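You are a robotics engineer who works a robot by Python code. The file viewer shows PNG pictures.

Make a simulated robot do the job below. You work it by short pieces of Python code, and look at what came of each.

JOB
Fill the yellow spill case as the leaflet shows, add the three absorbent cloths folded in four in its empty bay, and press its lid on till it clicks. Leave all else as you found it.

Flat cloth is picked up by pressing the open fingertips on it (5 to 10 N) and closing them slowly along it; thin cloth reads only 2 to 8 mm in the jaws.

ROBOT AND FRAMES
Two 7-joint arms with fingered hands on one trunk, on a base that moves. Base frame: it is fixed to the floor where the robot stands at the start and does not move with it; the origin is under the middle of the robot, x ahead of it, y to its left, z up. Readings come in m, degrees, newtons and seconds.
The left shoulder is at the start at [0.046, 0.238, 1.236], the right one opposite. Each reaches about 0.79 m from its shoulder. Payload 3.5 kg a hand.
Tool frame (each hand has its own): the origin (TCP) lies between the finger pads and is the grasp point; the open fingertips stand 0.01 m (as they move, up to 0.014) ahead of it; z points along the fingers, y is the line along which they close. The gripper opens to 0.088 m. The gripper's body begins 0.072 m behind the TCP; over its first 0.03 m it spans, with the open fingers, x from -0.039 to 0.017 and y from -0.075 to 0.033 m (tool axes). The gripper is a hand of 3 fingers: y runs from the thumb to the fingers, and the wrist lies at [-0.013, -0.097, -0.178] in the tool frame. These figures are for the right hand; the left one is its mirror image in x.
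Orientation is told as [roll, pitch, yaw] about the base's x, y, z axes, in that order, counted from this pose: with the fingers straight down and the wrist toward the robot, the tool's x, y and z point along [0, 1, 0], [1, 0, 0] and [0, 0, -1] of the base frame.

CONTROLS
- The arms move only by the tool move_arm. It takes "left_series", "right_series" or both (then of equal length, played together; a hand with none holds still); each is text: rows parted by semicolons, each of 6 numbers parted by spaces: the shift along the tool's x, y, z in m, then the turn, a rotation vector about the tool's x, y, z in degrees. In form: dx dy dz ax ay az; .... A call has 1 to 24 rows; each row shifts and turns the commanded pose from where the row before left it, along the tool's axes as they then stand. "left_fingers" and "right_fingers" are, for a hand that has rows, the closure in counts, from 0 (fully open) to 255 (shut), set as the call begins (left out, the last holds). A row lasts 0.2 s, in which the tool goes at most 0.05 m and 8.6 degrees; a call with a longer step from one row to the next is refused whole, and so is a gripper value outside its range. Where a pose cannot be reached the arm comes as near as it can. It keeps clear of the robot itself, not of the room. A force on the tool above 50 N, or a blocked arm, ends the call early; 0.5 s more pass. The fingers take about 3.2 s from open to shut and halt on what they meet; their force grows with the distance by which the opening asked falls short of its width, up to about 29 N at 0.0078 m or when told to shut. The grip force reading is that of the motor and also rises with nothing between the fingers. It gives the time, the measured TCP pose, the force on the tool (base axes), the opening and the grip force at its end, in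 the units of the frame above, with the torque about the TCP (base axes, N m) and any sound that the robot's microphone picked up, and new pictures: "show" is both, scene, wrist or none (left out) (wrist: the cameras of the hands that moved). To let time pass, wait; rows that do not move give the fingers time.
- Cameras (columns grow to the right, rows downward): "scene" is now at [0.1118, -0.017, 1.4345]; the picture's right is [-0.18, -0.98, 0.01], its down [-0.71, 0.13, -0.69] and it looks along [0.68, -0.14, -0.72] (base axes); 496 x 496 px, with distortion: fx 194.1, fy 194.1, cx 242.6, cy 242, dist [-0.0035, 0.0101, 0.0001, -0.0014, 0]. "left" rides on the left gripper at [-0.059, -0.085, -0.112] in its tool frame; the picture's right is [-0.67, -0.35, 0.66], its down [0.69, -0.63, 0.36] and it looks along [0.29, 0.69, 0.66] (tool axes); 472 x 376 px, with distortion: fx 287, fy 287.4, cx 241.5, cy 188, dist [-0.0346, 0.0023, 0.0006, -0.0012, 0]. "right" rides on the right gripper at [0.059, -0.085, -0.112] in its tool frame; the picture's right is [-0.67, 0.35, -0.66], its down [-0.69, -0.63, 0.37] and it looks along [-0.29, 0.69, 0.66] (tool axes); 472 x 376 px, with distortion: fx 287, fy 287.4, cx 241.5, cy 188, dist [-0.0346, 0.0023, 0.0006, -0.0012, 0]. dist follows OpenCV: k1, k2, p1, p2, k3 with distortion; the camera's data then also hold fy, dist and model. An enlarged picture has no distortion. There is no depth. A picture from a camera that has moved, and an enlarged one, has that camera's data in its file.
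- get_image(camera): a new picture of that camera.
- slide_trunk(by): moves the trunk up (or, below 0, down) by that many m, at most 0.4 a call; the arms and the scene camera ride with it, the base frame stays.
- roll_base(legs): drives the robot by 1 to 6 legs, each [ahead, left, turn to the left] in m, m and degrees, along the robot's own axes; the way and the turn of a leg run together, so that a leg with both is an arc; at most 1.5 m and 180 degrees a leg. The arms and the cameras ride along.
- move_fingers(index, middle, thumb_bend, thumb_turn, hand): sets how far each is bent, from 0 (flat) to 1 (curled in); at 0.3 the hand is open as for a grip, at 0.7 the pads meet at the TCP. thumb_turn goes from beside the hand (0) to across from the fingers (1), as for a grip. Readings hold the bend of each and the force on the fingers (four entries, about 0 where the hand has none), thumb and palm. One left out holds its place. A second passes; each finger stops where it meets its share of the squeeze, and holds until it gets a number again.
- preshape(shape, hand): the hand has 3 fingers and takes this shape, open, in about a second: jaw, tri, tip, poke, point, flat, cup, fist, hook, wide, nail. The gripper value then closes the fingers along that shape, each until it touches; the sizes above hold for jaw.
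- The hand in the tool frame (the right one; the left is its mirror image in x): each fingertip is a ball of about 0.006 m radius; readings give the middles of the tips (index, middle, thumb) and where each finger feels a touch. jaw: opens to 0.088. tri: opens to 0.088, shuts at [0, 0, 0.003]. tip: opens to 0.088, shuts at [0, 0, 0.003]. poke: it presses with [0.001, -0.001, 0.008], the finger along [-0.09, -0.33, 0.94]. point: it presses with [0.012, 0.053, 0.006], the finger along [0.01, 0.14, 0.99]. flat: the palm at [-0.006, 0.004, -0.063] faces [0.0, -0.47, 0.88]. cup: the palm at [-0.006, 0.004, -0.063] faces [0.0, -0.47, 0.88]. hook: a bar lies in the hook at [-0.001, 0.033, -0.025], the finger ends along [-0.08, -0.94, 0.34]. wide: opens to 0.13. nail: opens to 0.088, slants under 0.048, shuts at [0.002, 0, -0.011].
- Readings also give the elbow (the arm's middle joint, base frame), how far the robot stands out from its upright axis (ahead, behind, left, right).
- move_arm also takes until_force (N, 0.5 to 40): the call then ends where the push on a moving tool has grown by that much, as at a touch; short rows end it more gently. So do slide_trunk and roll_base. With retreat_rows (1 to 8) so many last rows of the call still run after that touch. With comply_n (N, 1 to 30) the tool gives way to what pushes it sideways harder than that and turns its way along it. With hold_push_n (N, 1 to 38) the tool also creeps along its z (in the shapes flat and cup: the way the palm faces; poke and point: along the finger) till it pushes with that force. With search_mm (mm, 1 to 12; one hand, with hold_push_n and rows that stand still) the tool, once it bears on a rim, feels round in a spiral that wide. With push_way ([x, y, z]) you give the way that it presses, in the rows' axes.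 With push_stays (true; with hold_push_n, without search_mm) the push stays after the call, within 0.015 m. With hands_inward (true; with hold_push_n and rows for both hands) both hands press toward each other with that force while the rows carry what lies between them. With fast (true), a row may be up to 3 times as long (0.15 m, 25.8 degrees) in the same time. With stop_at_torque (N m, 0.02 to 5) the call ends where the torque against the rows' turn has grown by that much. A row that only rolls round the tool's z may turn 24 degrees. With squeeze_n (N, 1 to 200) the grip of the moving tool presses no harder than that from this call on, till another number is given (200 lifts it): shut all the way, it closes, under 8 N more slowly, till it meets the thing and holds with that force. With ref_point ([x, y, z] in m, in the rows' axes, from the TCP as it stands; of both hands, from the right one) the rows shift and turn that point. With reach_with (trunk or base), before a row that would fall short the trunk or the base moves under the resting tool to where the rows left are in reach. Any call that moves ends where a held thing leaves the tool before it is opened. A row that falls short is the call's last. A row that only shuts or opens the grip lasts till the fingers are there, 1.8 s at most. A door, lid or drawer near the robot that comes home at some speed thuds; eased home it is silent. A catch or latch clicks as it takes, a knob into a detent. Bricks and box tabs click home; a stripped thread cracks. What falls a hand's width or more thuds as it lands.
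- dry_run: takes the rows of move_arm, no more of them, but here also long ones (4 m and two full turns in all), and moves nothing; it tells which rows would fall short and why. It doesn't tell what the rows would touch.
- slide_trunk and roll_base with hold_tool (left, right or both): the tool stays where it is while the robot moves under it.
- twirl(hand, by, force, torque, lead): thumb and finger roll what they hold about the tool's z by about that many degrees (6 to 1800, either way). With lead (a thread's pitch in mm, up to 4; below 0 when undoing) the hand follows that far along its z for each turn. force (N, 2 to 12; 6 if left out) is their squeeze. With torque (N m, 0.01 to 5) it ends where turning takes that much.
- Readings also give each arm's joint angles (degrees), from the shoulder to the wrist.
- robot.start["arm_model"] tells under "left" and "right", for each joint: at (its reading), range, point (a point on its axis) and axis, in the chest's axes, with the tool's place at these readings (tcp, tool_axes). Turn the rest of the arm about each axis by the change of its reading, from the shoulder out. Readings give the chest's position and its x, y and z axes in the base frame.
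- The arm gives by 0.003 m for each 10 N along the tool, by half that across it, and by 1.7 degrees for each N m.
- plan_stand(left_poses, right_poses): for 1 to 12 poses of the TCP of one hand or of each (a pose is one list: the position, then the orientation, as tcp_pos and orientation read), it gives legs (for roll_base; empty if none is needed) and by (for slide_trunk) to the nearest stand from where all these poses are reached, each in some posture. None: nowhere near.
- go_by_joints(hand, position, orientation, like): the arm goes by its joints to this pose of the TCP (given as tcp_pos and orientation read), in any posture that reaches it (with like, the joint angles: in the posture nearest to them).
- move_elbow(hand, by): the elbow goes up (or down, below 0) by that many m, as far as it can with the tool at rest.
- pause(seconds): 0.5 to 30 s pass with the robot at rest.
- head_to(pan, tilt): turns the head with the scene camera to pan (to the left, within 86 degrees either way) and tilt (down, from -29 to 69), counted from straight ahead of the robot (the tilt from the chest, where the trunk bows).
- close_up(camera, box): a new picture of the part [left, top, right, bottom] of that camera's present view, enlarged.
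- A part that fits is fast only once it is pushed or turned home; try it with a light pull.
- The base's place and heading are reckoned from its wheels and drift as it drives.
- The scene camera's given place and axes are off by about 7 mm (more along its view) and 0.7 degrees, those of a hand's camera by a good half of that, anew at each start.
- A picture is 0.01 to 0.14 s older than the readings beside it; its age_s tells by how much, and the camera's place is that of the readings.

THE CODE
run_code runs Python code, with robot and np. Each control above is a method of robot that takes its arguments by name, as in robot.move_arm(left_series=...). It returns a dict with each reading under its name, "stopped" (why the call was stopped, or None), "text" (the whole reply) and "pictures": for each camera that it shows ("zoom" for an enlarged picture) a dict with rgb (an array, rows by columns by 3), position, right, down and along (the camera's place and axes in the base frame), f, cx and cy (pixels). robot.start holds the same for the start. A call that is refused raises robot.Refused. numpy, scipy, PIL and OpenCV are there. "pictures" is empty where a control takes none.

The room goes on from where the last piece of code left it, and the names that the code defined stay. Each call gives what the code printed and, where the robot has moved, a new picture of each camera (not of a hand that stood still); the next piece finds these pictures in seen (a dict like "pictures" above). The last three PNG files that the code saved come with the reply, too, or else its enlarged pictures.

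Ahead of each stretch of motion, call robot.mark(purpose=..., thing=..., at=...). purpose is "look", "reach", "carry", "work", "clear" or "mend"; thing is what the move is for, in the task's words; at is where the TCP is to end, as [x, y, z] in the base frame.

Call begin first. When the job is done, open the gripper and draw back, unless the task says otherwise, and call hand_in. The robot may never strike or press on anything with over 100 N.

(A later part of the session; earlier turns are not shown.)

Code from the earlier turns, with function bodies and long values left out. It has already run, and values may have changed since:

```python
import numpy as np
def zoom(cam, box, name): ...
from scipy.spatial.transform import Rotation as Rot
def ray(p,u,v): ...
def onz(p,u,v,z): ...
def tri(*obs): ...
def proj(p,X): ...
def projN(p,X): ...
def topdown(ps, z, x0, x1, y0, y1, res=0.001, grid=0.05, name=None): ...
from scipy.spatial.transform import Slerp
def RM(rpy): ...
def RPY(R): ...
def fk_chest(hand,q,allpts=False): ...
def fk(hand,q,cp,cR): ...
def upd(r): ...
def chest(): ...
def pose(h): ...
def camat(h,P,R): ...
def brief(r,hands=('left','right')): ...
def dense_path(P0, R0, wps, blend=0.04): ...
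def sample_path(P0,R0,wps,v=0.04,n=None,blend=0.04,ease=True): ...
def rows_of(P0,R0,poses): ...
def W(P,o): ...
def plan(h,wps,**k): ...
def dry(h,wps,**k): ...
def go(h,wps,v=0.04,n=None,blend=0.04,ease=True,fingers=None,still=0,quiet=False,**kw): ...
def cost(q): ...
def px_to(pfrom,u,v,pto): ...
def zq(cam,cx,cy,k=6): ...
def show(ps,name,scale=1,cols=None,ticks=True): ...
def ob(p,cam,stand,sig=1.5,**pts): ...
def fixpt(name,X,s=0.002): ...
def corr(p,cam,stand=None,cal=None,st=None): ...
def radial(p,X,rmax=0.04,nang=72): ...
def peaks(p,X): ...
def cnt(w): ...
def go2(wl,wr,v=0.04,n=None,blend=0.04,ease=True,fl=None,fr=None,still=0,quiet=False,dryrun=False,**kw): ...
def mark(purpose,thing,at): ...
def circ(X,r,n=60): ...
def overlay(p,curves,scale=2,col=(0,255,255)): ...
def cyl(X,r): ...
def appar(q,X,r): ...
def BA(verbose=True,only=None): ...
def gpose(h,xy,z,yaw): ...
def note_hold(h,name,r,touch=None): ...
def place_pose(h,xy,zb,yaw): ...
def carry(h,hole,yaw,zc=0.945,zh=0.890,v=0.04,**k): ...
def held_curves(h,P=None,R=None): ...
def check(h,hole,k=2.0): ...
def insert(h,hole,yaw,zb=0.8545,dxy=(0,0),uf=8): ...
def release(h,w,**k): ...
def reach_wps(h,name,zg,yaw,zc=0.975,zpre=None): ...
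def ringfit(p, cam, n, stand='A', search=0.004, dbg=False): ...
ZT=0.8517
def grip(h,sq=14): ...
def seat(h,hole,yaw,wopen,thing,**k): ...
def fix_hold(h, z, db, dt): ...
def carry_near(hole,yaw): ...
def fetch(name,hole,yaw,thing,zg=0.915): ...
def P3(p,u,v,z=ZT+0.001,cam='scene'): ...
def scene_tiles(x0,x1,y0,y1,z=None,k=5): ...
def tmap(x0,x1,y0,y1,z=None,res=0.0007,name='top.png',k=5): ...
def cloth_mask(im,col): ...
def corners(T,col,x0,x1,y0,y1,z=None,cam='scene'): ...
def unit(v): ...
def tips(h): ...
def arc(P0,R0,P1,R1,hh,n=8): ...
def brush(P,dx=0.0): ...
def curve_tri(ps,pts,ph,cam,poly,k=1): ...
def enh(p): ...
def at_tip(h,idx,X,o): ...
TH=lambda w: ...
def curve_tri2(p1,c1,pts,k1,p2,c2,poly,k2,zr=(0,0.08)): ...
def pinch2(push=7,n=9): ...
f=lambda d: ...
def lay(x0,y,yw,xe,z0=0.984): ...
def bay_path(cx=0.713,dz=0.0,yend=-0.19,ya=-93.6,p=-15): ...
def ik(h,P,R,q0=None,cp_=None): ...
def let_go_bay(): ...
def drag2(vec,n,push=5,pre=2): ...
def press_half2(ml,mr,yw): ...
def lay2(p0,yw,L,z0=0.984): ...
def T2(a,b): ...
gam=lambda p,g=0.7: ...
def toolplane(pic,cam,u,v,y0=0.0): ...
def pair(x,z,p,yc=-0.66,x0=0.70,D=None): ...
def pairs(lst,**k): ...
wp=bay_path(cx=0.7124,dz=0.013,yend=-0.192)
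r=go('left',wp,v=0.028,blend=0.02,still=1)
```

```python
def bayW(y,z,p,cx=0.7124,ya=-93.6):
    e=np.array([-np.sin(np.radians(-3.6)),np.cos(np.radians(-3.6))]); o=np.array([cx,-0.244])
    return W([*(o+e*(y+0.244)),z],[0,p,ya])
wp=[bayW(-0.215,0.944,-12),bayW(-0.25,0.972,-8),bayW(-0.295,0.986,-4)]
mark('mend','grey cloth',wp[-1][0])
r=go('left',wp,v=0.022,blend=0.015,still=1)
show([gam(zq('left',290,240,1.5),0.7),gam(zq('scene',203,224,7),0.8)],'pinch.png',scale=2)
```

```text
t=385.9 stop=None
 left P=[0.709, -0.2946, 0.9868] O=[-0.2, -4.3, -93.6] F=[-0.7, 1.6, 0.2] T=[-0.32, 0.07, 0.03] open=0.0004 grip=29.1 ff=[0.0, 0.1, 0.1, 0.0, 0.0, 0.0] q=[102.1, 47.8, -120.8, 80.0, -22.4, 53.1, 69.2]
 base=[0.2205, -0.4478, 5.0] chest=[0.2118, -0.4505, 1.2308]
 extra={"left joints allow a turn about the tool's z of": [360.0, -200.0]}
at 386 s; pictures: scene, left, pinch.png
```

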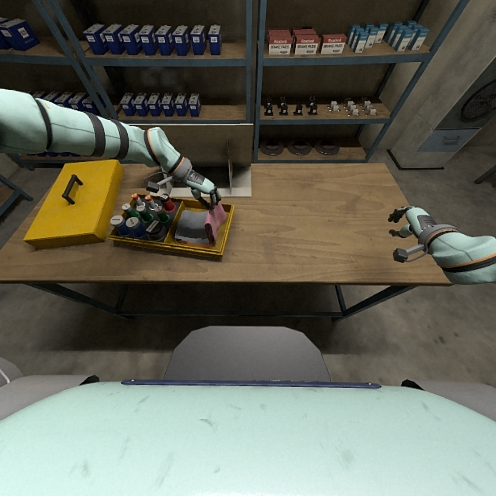

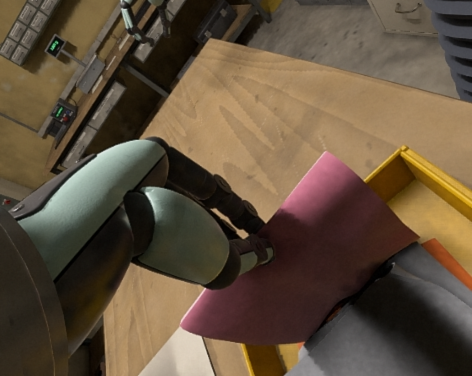

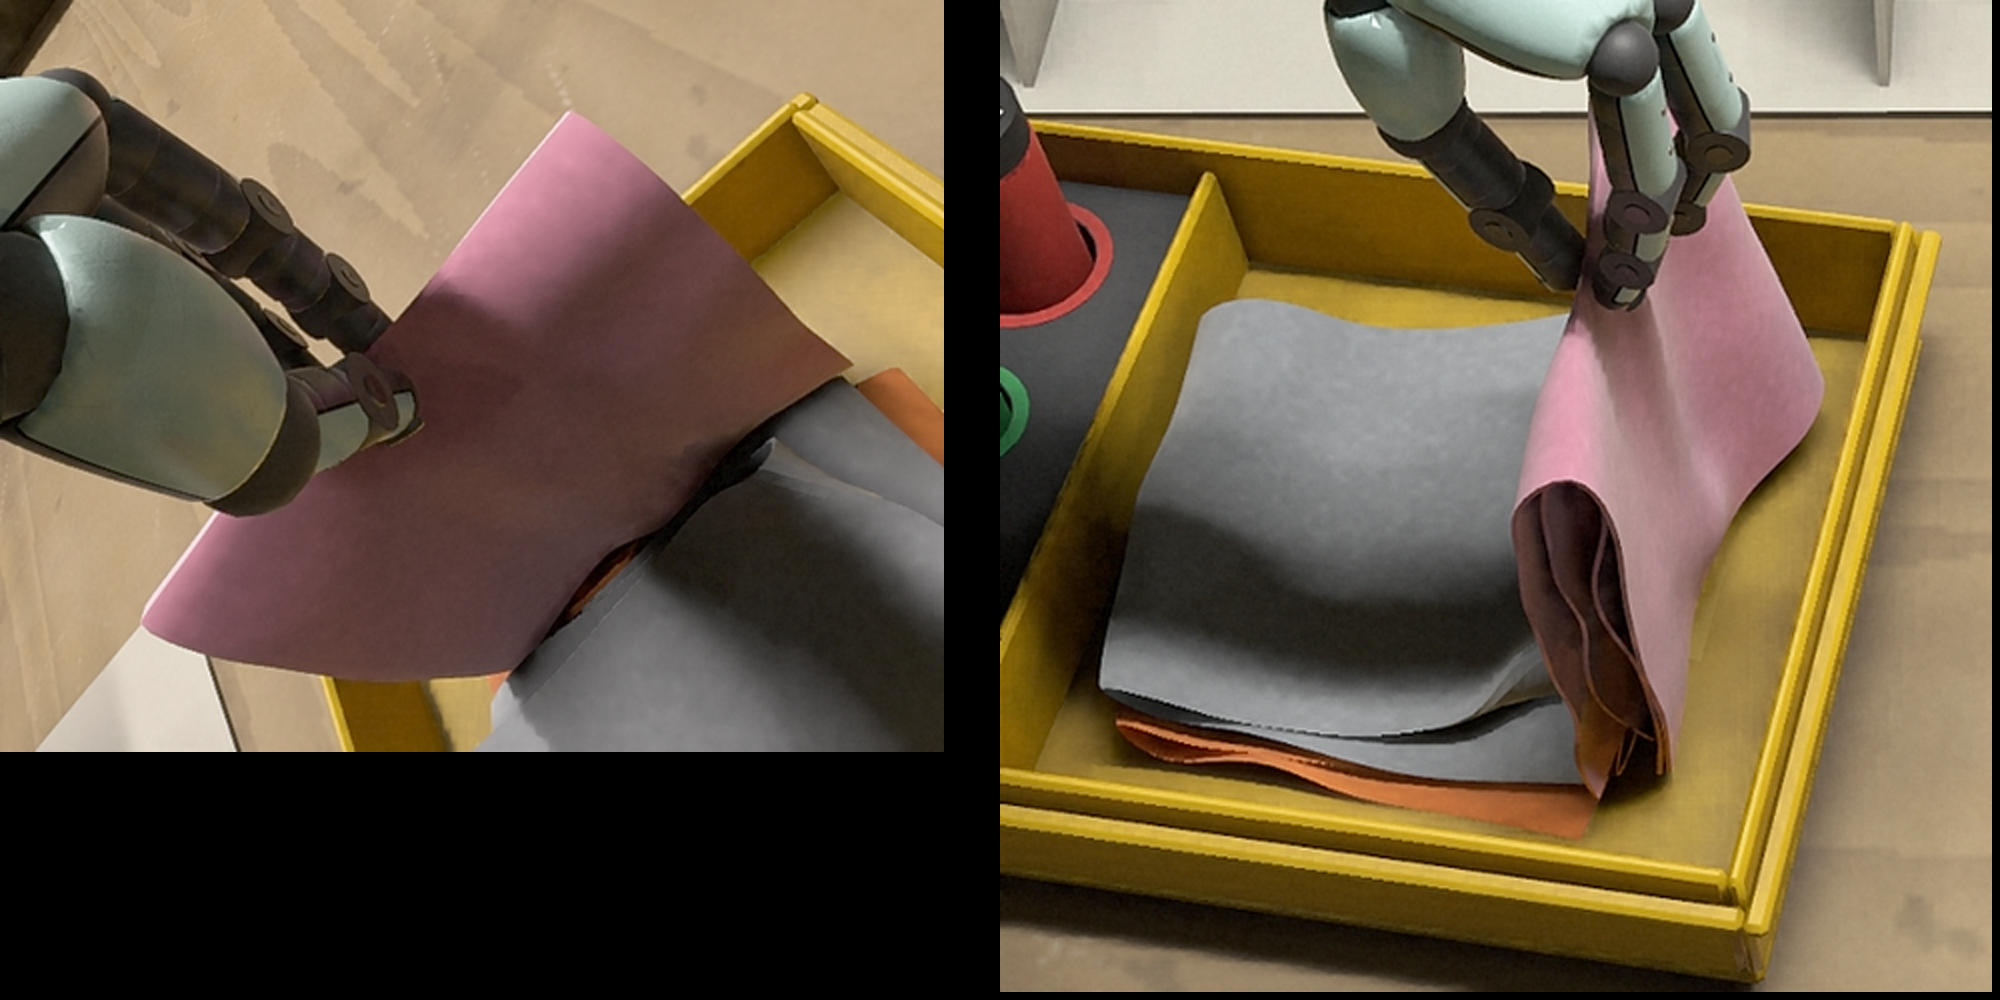

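```python
L6=zq('left',375,310,2.4); show([gam(L6,0.6)],'pinch.png',scale=3)
T=tmap(0.60,0.84,-0.36,-0.13,z=0.876,res=0.0003,name='top.png')
```

```text
at 386 s; pictures: pinch.png, top.png
```

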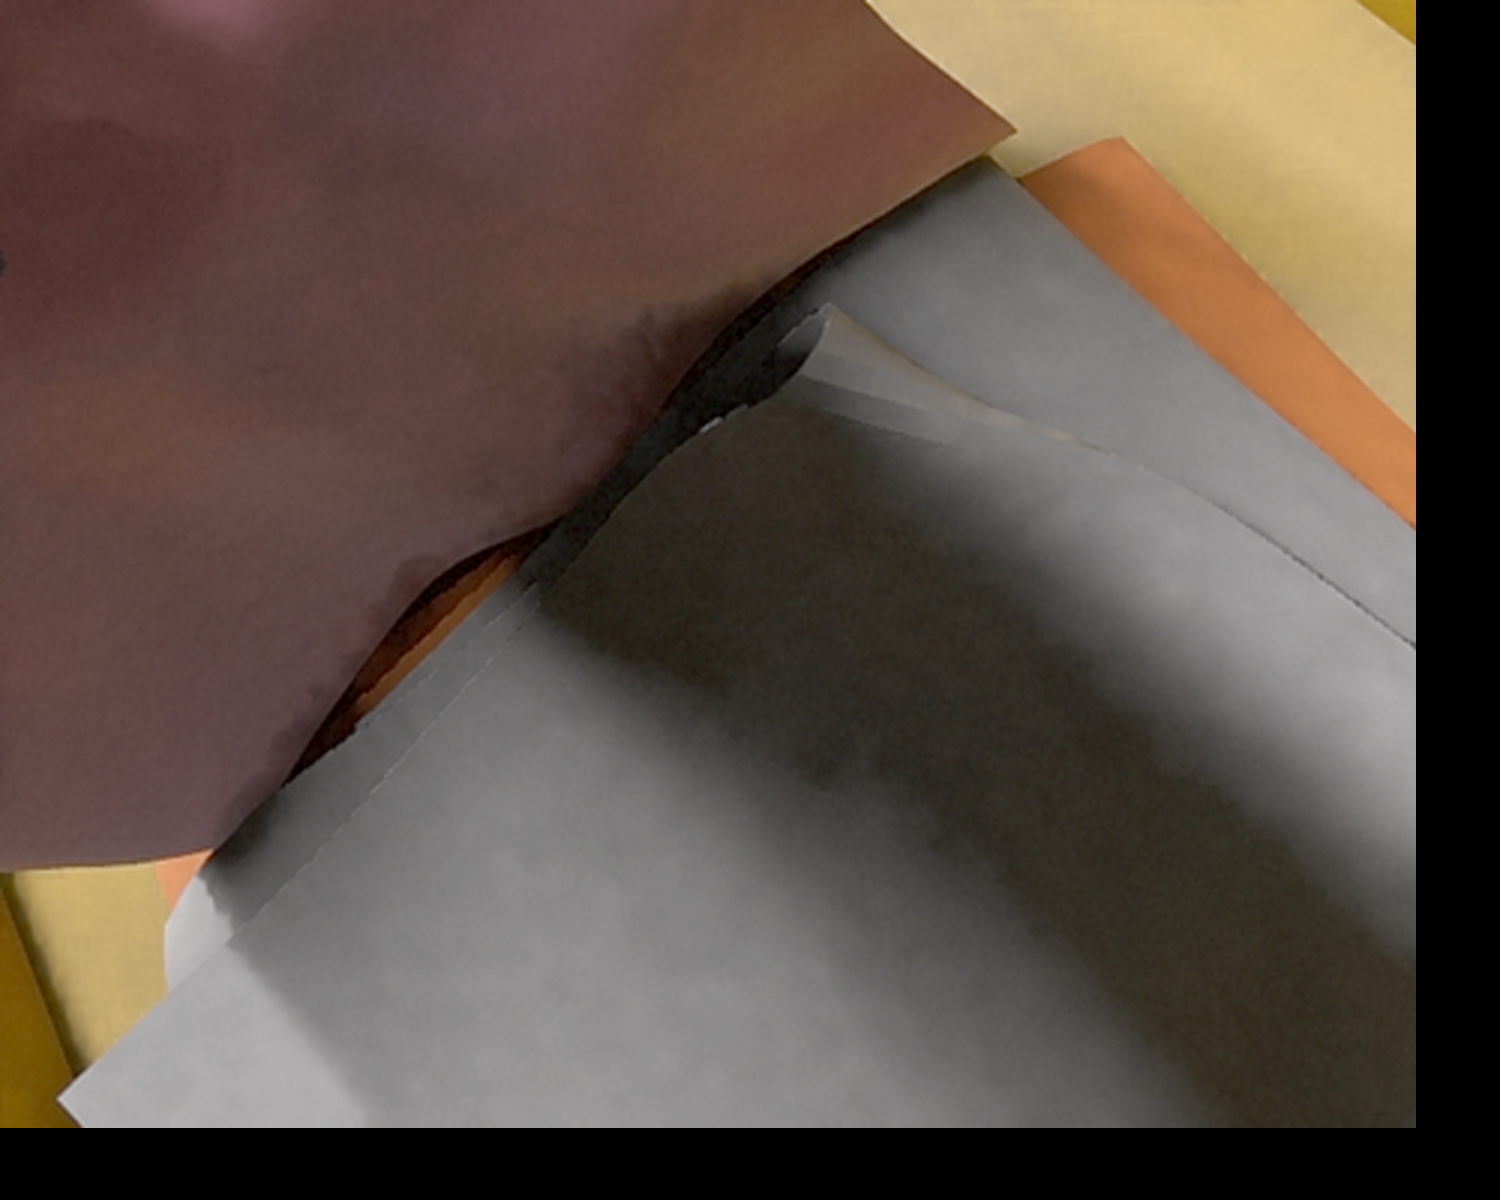

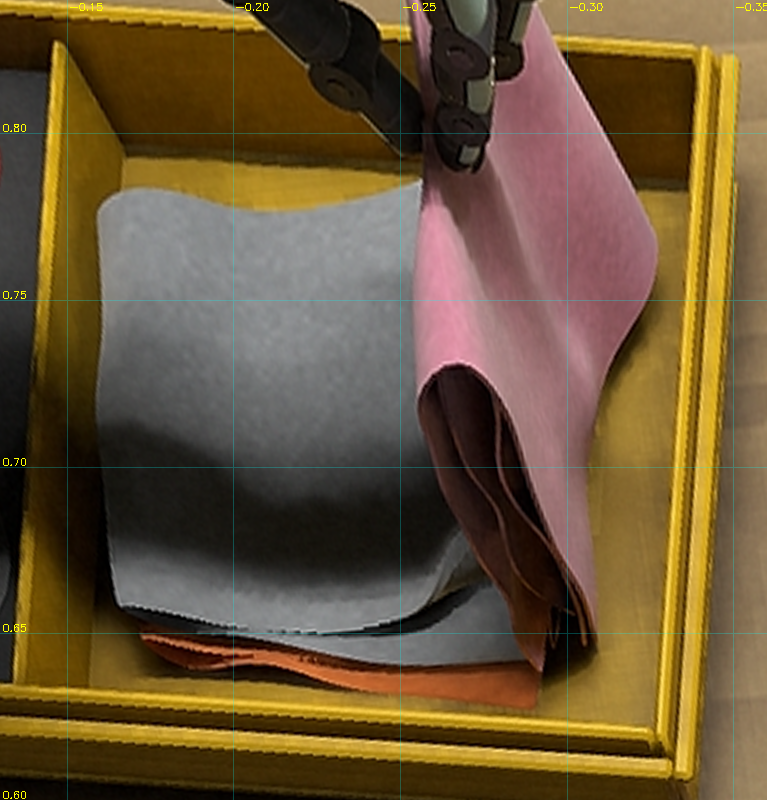

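```python
wp=[bayW(-0.314,0.980,-3),bayW(-0.297,0.966,-6),bayW(-0.262,0.947,-10),bayW(-0.23,0.927,-13),bayW(-0.207,0.908,-15)]
mark('carry','pink cloth',wp[-1][0])
r=go('left',wp,v=0.014,blend=0.008,still=1)
show([gam(zq('left',260,230,1.2),0.8),gam(zq('scene',203,224,7),0.8)],'pinch.png',scale=2)
```

```text
t=389.2 stop=None
 left P=[0.7156, -0.2065, 0.9079] O=[0.4, -14.6, -93.8] F=[-0.7, 0.8, 0.7] T=[-0.07, -0.1, 0.06] open=0.0004 grip=29.1 ff=[0.0, 0.1, 0.0, 0.1, 0.0, 0.0] q=[81.4, 49.4, -112.8, 59.4, -23.2, 72.2, 43.1]
 base=[0.2205, -0.4478, 5.0] chest=[0.2117, -0.4501, 1.2308]
 extra={"left joints allow a turn about the tool's z of": [50.0, -220.0]}
at 389 s; pictures: scene, left, pinch.png
```

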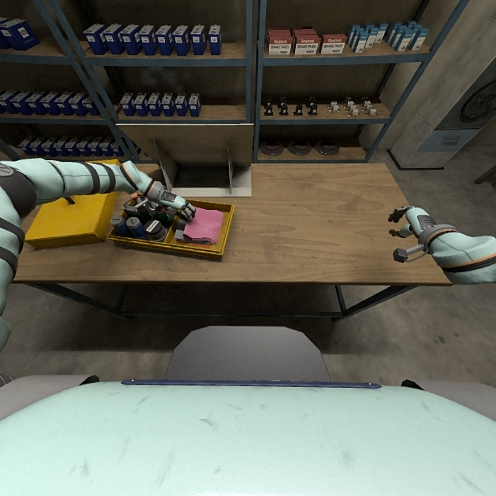

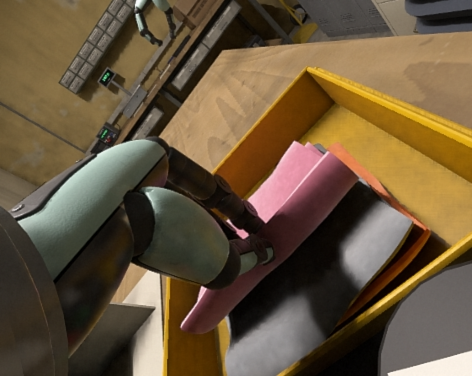

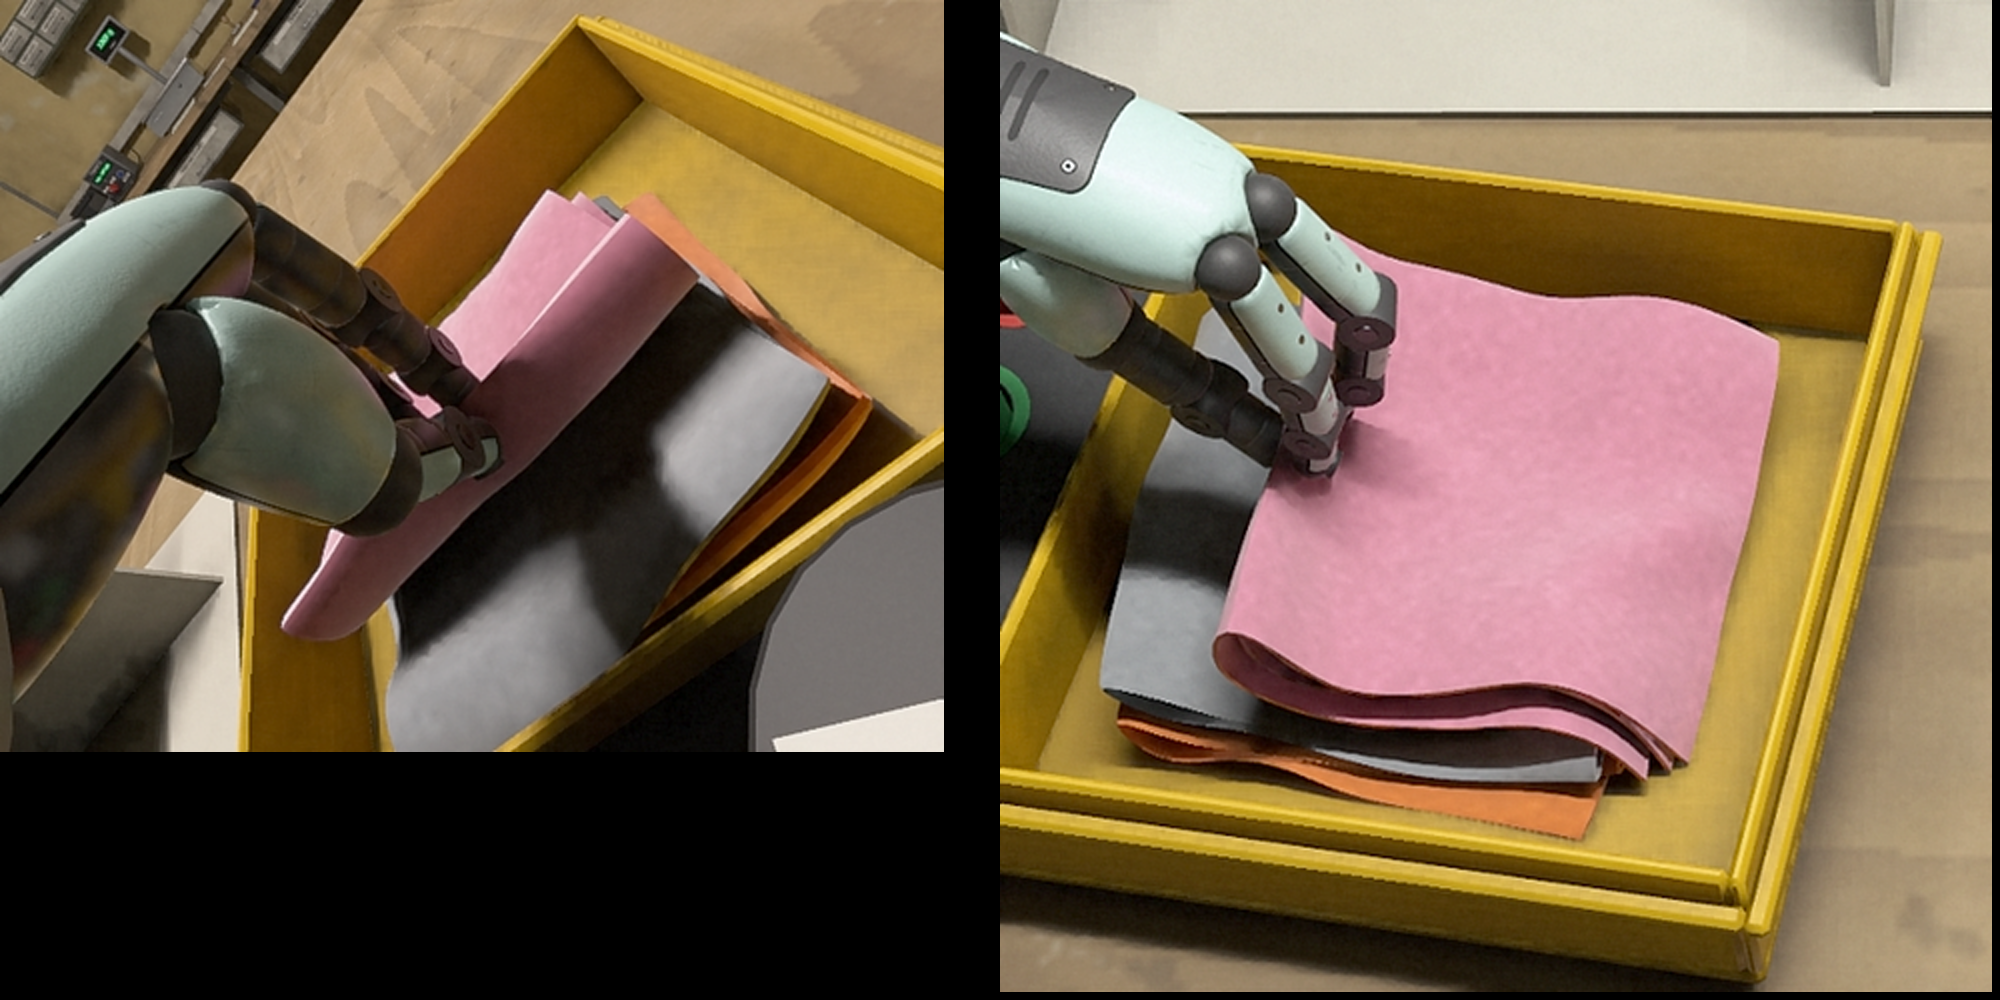

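```python
P,R=pose('left')
mark('clear','pink cloth',[0.755,-0.17,1.04])
r=go('left',[(P+[0,0.002,0.004],R)],n=4,ease=False,fingers=cnt(0.026),quiet=True)
r=go('left',[(P+[0,0.010,0.025],R),W([0.725,-0.185,0.985],[0,-10,-88]),W([0.755,-0.165,1.04],[0,-4,-73])],v=0.03,blend=0.02,still=1)
show([gam(zq('left',260,230,1.0),0.8),gam(zq('scene',203,224,7),0.8)],'pinch.png',scale=2)
```

```text
t=392.6 stop=None
 left P=[0.7546, -0.1654, 1.0399] O=[-0.3, -4.2, -73.0] F=[-0.9, 1.2, 0.5] T=[-0.18, 0.14, -0.17] open=0.0267 grip=0.0 ff=[0.0, 0.0, 0.1, 0.0, 0.0, 0.1] q=[104.0, 60.0, -123.5, 71.8, -23.2, 59.3, 75.0]
 base=[0.2205, -0.4478, 5.0] chest=[0.2118, -0.45, 1.2303]
 extra={"left joints allow a turn about the tool's z of": [50.0, -50.0]}
at 393 s; pictures: scene, left, pinch.png
```

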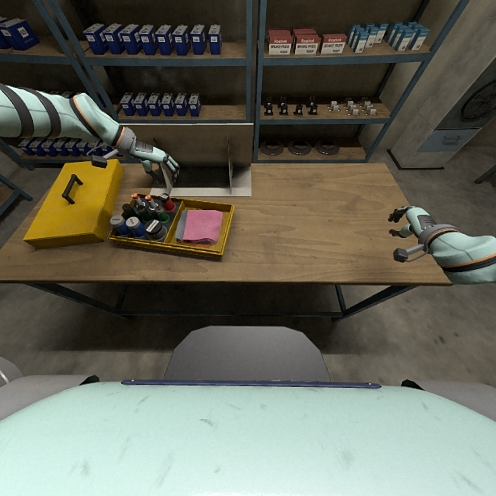

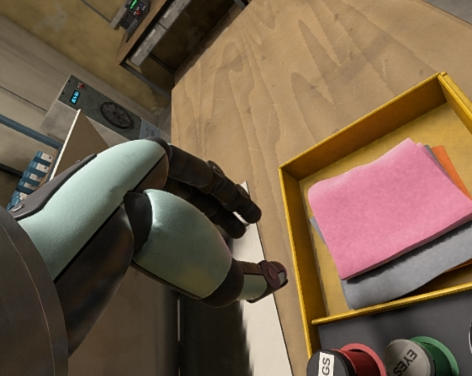

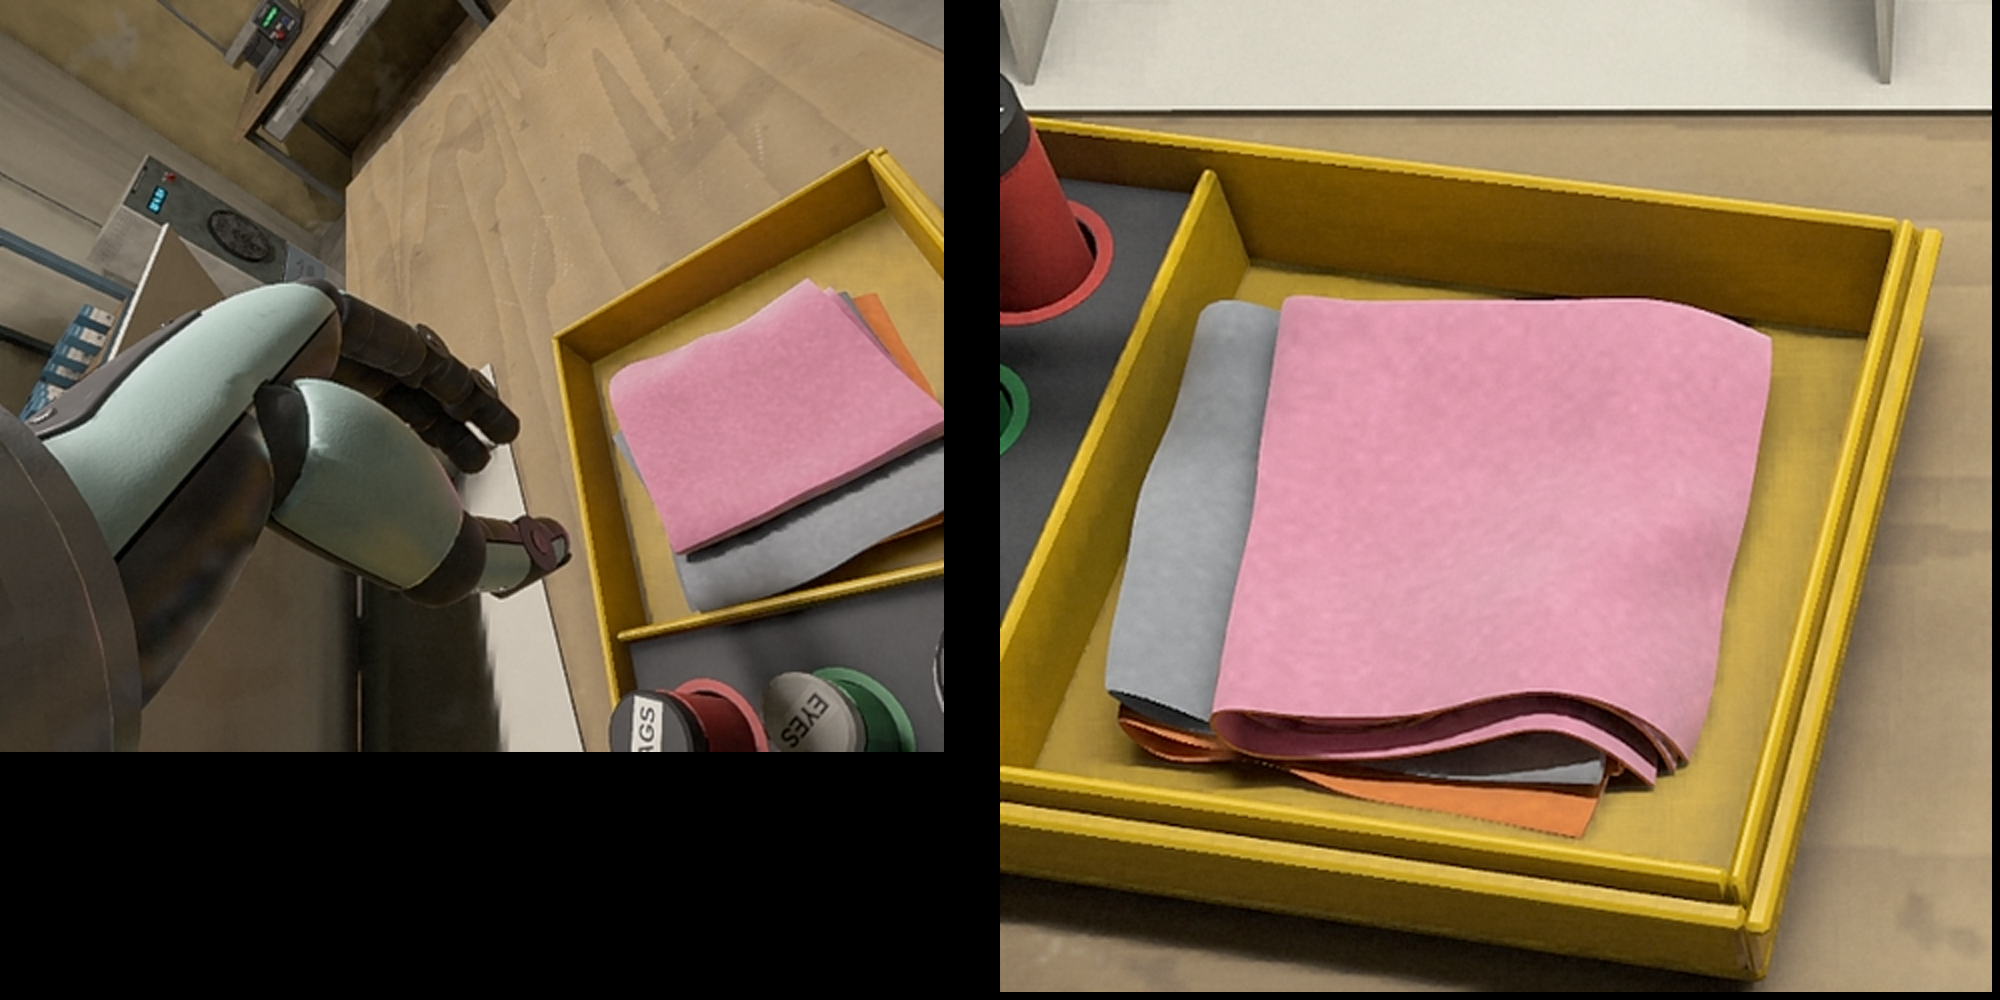

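```python
Sa=zq('scene',76,205,4.5); Sb=zq('scene',145,222,7)
show([Sa,Sb],'pink1.png',scale=2)
mark('reach','lid',[0.80,0.23,0.95])
r=upd(robot.roll_base(legs=[[-0.024,0.429,-5.0]])); brief(r)
```

```text
t=395.7 stop=None
 left P=[0.7327, 0.2253, 1.0402] O=[-0.3, -4.1, -77.4] F=[-1.3, 1.2, 1.2] T=[-0.03, -0.02, 0.04] open=0.0267 grip=0.0 ff=[0.0, 0.0, 0.0, 0.0, 0.0, 0.0] q=[104.1, 59.9, -123.6, 71.7, -23.3, 59.4, 75.1]
 right P=[0.6043, -0.4051, 1.0003] O=[-0.1, -25.4, -7.5] F=[-2.1, 0.0, -1.0] T=[-0.04, -0.44, 0.04] open=0.0223 grip=0.0 ff=[0.1, 0.1, 0.0, 0.0, 0.0, 0.0] q=[63.4, 104.2, -97.2, 134.8, 3.6, -56.5, 132.4]
 base=[0.1809, -0.0163, 0.5] chest=[0.1697, -0.0176, 1.2303]
at 396 s; pictures: scene, right, left, pink1.png
```

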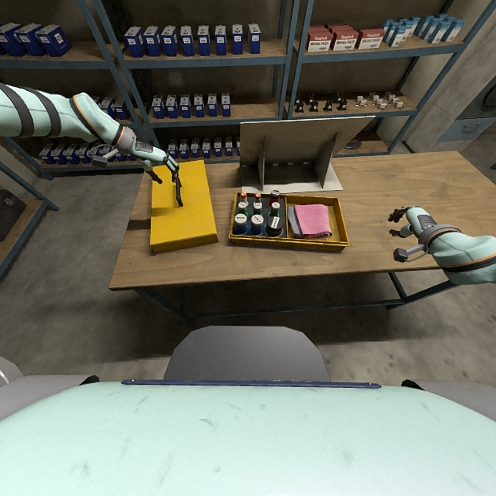

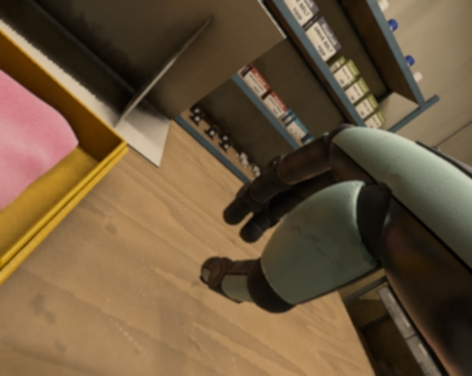

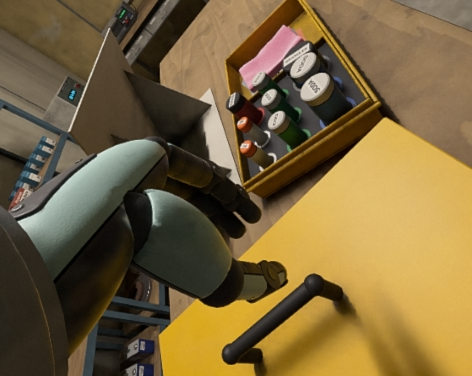

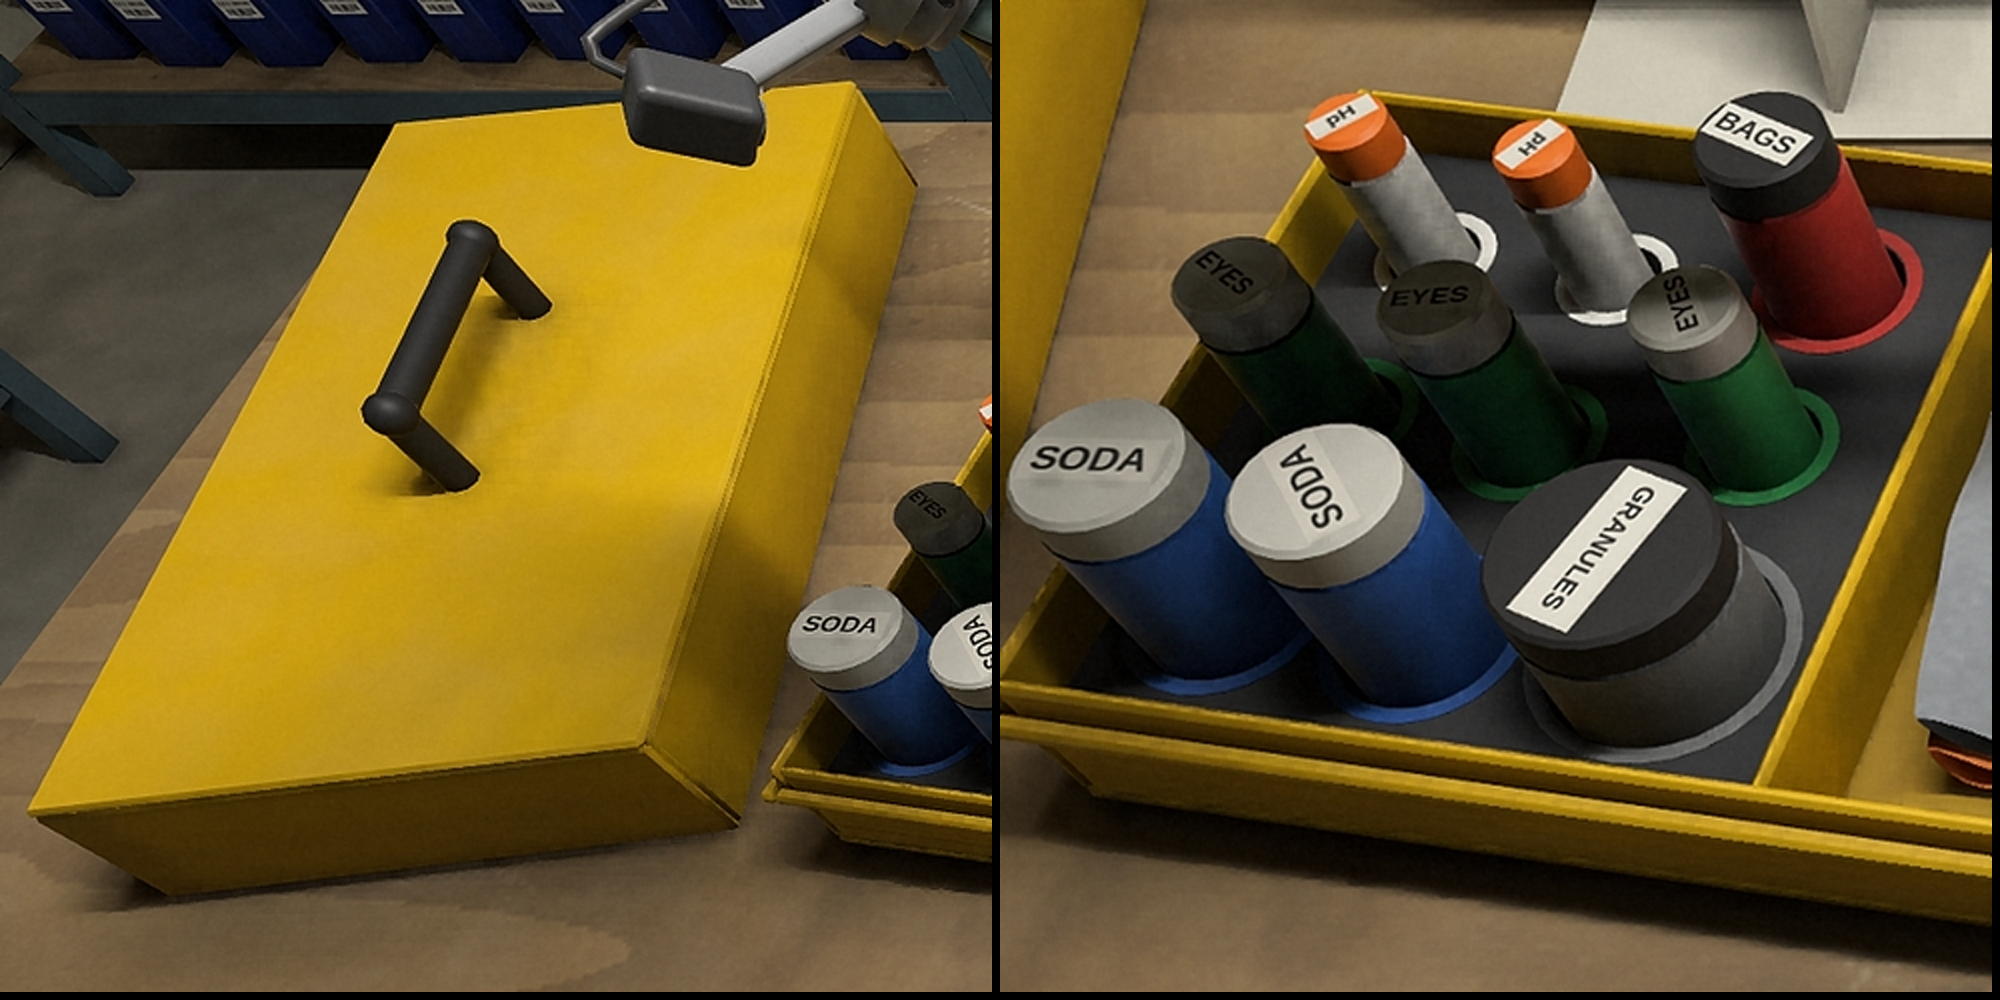

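```python
Z={}
for k,(u,v) in dict(cNL=(232,238),cNR=(346,245),cFL=(238,196),cFR=(336,199),lNL=(153,246),lNR=(215,237),lFL=(154,168),lFR=(203,162)).items():
    Z[k]=zq('scene',u,v,20)
show([gam(Z[k],0.75) for k in ('cFL','cFR','cNL','cNR')],'pink1.png',scale=2,cols=2)
show([gam(Z[k],0.75) for k in ('lFL','lFR','lNL','lNR')],'pink2.png',scale=2,cols=2)
Z['hS']=zq('scene',178,193,12); Z['hL']=zq('left',285,315,3)
show([gam(Z['hS'],0.6),gam(Z['hL'],0.6)],'pinch.png',scale=2)
```

```text
at 396 s; pictures: pink1.png, pink2.png, pinch.png
```

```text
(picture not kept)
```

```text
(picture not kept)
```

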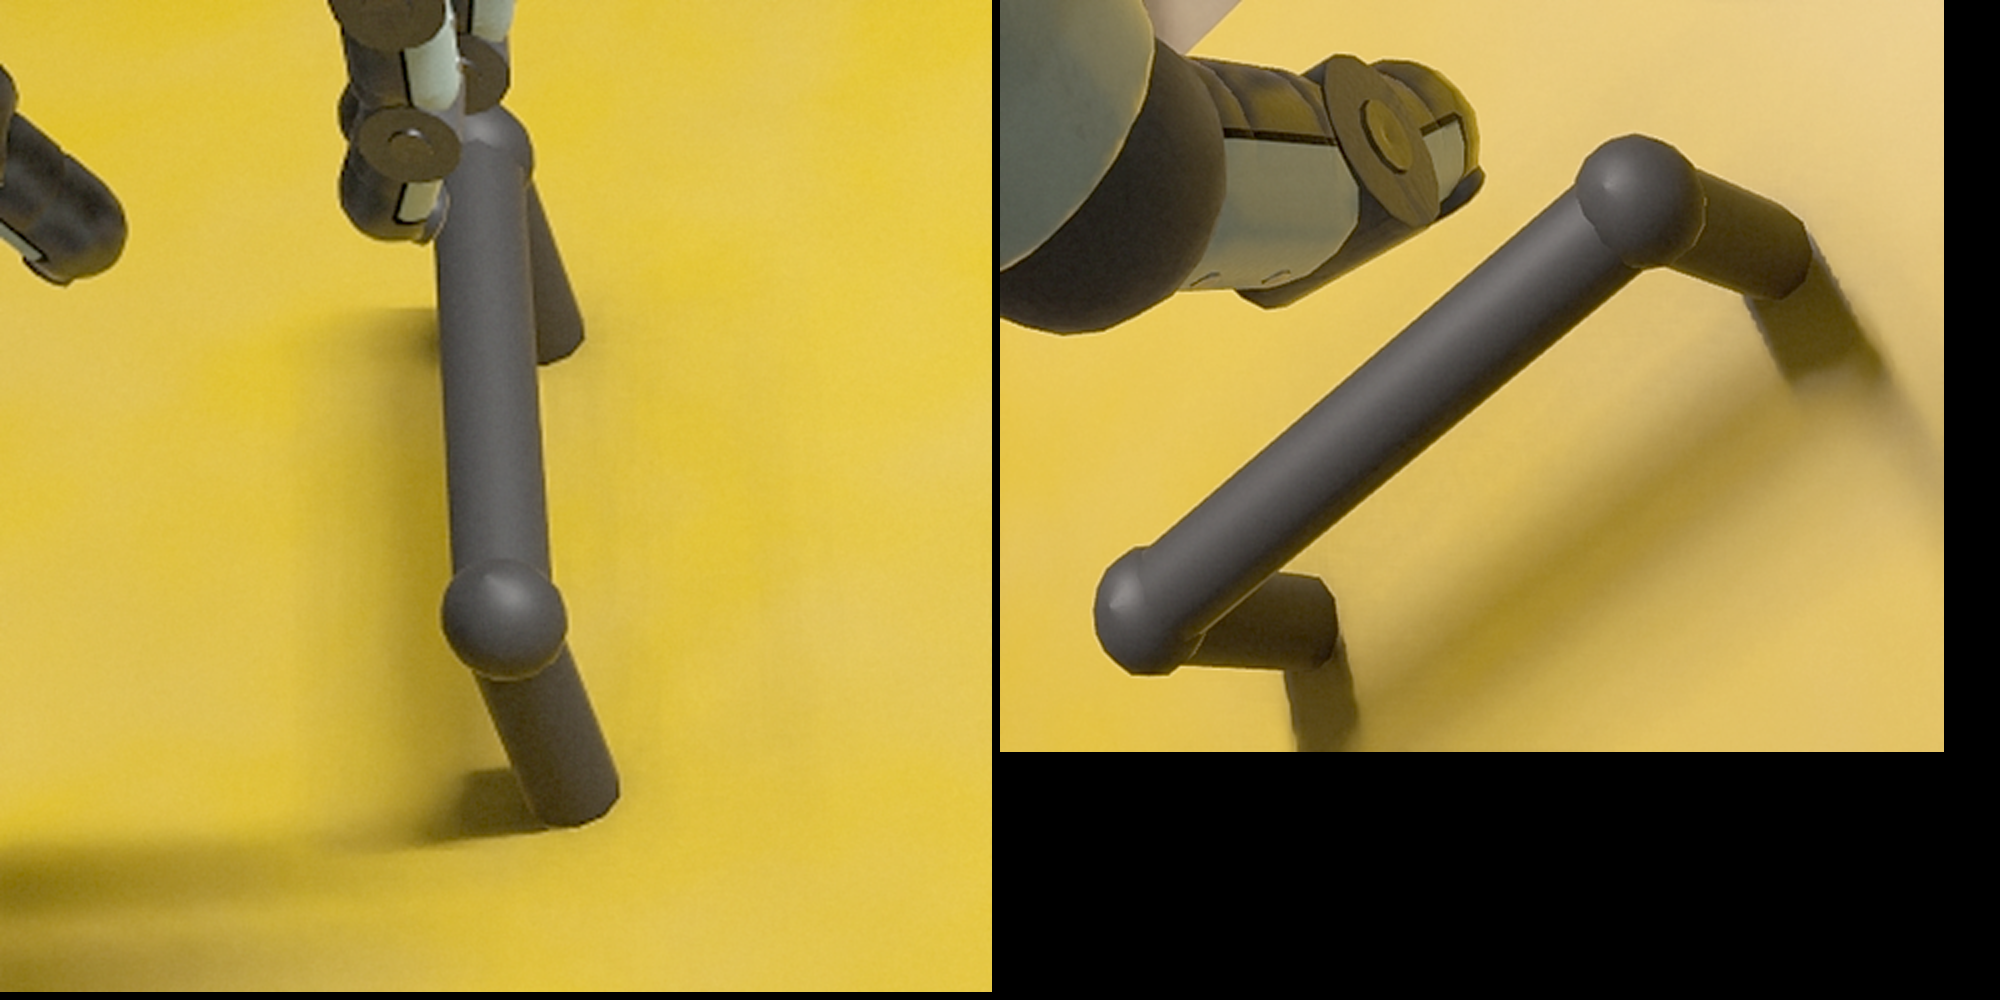

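```python
from scipy.optimize import least_squares
def px4(u,v): 
    u/=0.966; v/=0.966; return ((u%1000)/2-0.25,(v%1000)/2-0.25)
C={k:corr(v,'left' if k=='hL' else 'scene') for k,v in Z.items()}
def boxpt(p,sx,sy,a,b,z):
    c,s=np.cos(p[2]),np.sin(p[2]); return np.array([p[0]+c*sx*a-s*sy*b,p[1]+s*sx*a+c*sy*b,z])
def rp(k,X,uv):
    u,v=projN(C[k],X[None]); return [u[0]-uv[0],v[0]-uv[1]]
sg=dict(FL=(1,1),FR=(1,-1),NL=(-1,1),NR=(-1,-1))
cobs=dict(FL=px4(444,367),FR=px4(1494,442),NL=px4(441,1350),NR=px4(1506,1371)); cbot=dict(NL=px4(448,1597),NR=px4(1334,1612))
def fc(p):
    o=[]
    for k,uv in cobs.items(): o+=rp('c'+k,boxpt(p,*sg[k],p[3],p[4],p[5]),uv)
    for k,uv in cbot.items(): o+=rp('c'+k,boxpt(p,*sg[k],p[3]+0.0013,p[4]+0.0013,ZT),uv)
    return np.array(o)
rc=least_squares(fc,[0.72,-0.156,-0.06,0.098,0.187,0.9]); pc=rc.x; print('case',pc.round(4),np.degrees(pc[2]),rc.fun.round(1))
lobs=dict(FL=px4(448,441),FR=px4(1441,407),NL=px4(391,1402),NR=px4(1479,1307)); lbot=dict(NL=px4(603,1691),NR=px4(1555,1613))
def fl_(p):
    o=[]
    for k,uv in lobs.items(): o+=rp('l'+k,boxpt(p,*sg[k],p[3],p[4],p[5]),uv)
    for k,uv in lbot.items(): o+=rp('l'+k,boxpt(p,*sg[k],p[3]+0.0012,p[4]+0.0012,ZT),uv)
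    return np.array(o)
rl=least_squares(fl_,[0.80,0.23,0.24,0.193,0.105,0.907]); pl_=rl.x; print('lid',pl_.round(4),np.degrees(pl_[2]),rl.fun.round(1))
Hn,res=tri((C['hS'],504/2,619/2),(C['hL'],641/2,201/2)); print(Hn,res)
Hf,res=tri((C['hS'],481/2,160/2),(C['hL'],157/2,610/2)); print(Hf,res, (Hn+Hf)/2, np.degrees(np.arctan2(*(Hf-Hn)[[1,0]])))
print('bar dia',98/2/C['hS']['f']*np.linalg.norm((Hn+Hf)/2-C['hS']['position']))
print('post foot',tri((C['hS'],574/2,788/2),(C['hL'],772/2,255/2)))
for k,uv in dict(NL=px4(366,1447),NR=px4(1561,1474)).items():
    print(k,[onz(C['c'+k],*uv,z).round(4) for z in (0.888,0.890)])
```

```text
case [ 0.7206 -0.1536 -0.0626  0.0982  0.1879  0.8994] -3.583893727941679 [-1.3 -0.2 -1.6  0.4 -0.9  0.1  2.9  1.2  2.3 -1.6 -1.7 -0.1]
lid [0.7983 0.2332 0.2408 0.1937 0.1035 0.9112] 13.799330616628936 [ 0.4 -0.2  0.2  0.2  0.1  0.1 -0.5 -0.3 -0.3  1.1  0.2 -0.9]
[0.7506 0.2216 0.9465] [0.0002, 0.0002]
[0.848  0.2451 0.9452] [0.0, 0.0] [0.7993 0.2333 0.9458] 13.57136194109363
bar dia 0.01578702464717057
post foot (array([0.7509, 0.2219, 0.9106]), [0.0004, 0.0004])
NL [array([0.6293, 0.0484, 0.888 ]), array([0.628 , 0.0482, 0.89  ])]
NR [array([ 0.6057, -0.3438,  0.888 ]), array([ 0.6045, -0.3426,  0.89  ])]
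at 396 s; pictures: none, as the robot has not moved
```

```python
HC=np.array([0.7988,0.2333,0.9445]); yl=13.75-90; yc=-3.58
app=[W([0.785,0.2325,1.005],[0,-1,yl]),W([*HC[:2],0.975],[0,0,yl]),W(HC,[0,0,yl])]
carry=[W([*HC[:2],1.04],[0,0,yl]),W([0.775,0.21,1.056],[0,0,-62]),W([0.735,0.12,1.058],[0,0,-35]),W([0.72,0.0,1.058],[0,0,-12]),W([0.7206,-0.1536,1.052],[0,0,yc])]
dry('left',app)
dry('left',app+carry+[W([0.7206,-0.1536,0.95],[0,0,yc])])
pts=[W(HC,[0,0,yl])]+carry; worst=9
for (Pa,Ra),(Pb,Rb) in zip(pts[:-1],pts[1:]):
    sl=Slerp([0,1],Rot.from_matrix([Ra,Rb]))
    for t in np.linspace(0,1,15):
        P=Pa+(Pb-Pa)*t; R=sl([t]).as_matrix()[0]
        E=np.array([[a,b,0] for a in np.linspace(-0.195,0.195,21) for b in (-0.105,0.105)])@R.T+P
        d=np.hypot(np.maximum(0.865-E[:,0],0),np.maximum(E[:,1]-0.012,0)).min(); worst=min(worst,d)
print('clearance to leaflet box',worst)
```

```text
6 rows every row is in reach
left fingertips at the last pose, as now bent (base frame): [[0.799, 0.212, 0.941], [0.812, 0.216, 0.941], [0.794, 0.251, 0.941]]
24 rows left hand would fall short: row 14, 15, 16, 17, 18, 20 (row 14: joint 3, 7 at its end (1 is at the shoulder); short by 0.023 m and 5.0 degrees; another posture of the arm reaches the last pose; with reach_with the robot looks for a place from which the rows are in reach)
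left fingertips at the last pose, as now bent (base frame): [[0.74, -0.161, 0.946], [0.741, -0.147, 0.946], [0.701, -0.154, 0.946]]
clearance to leaflet box 0.026035312031974938
at 396 s; pictures: scene
```

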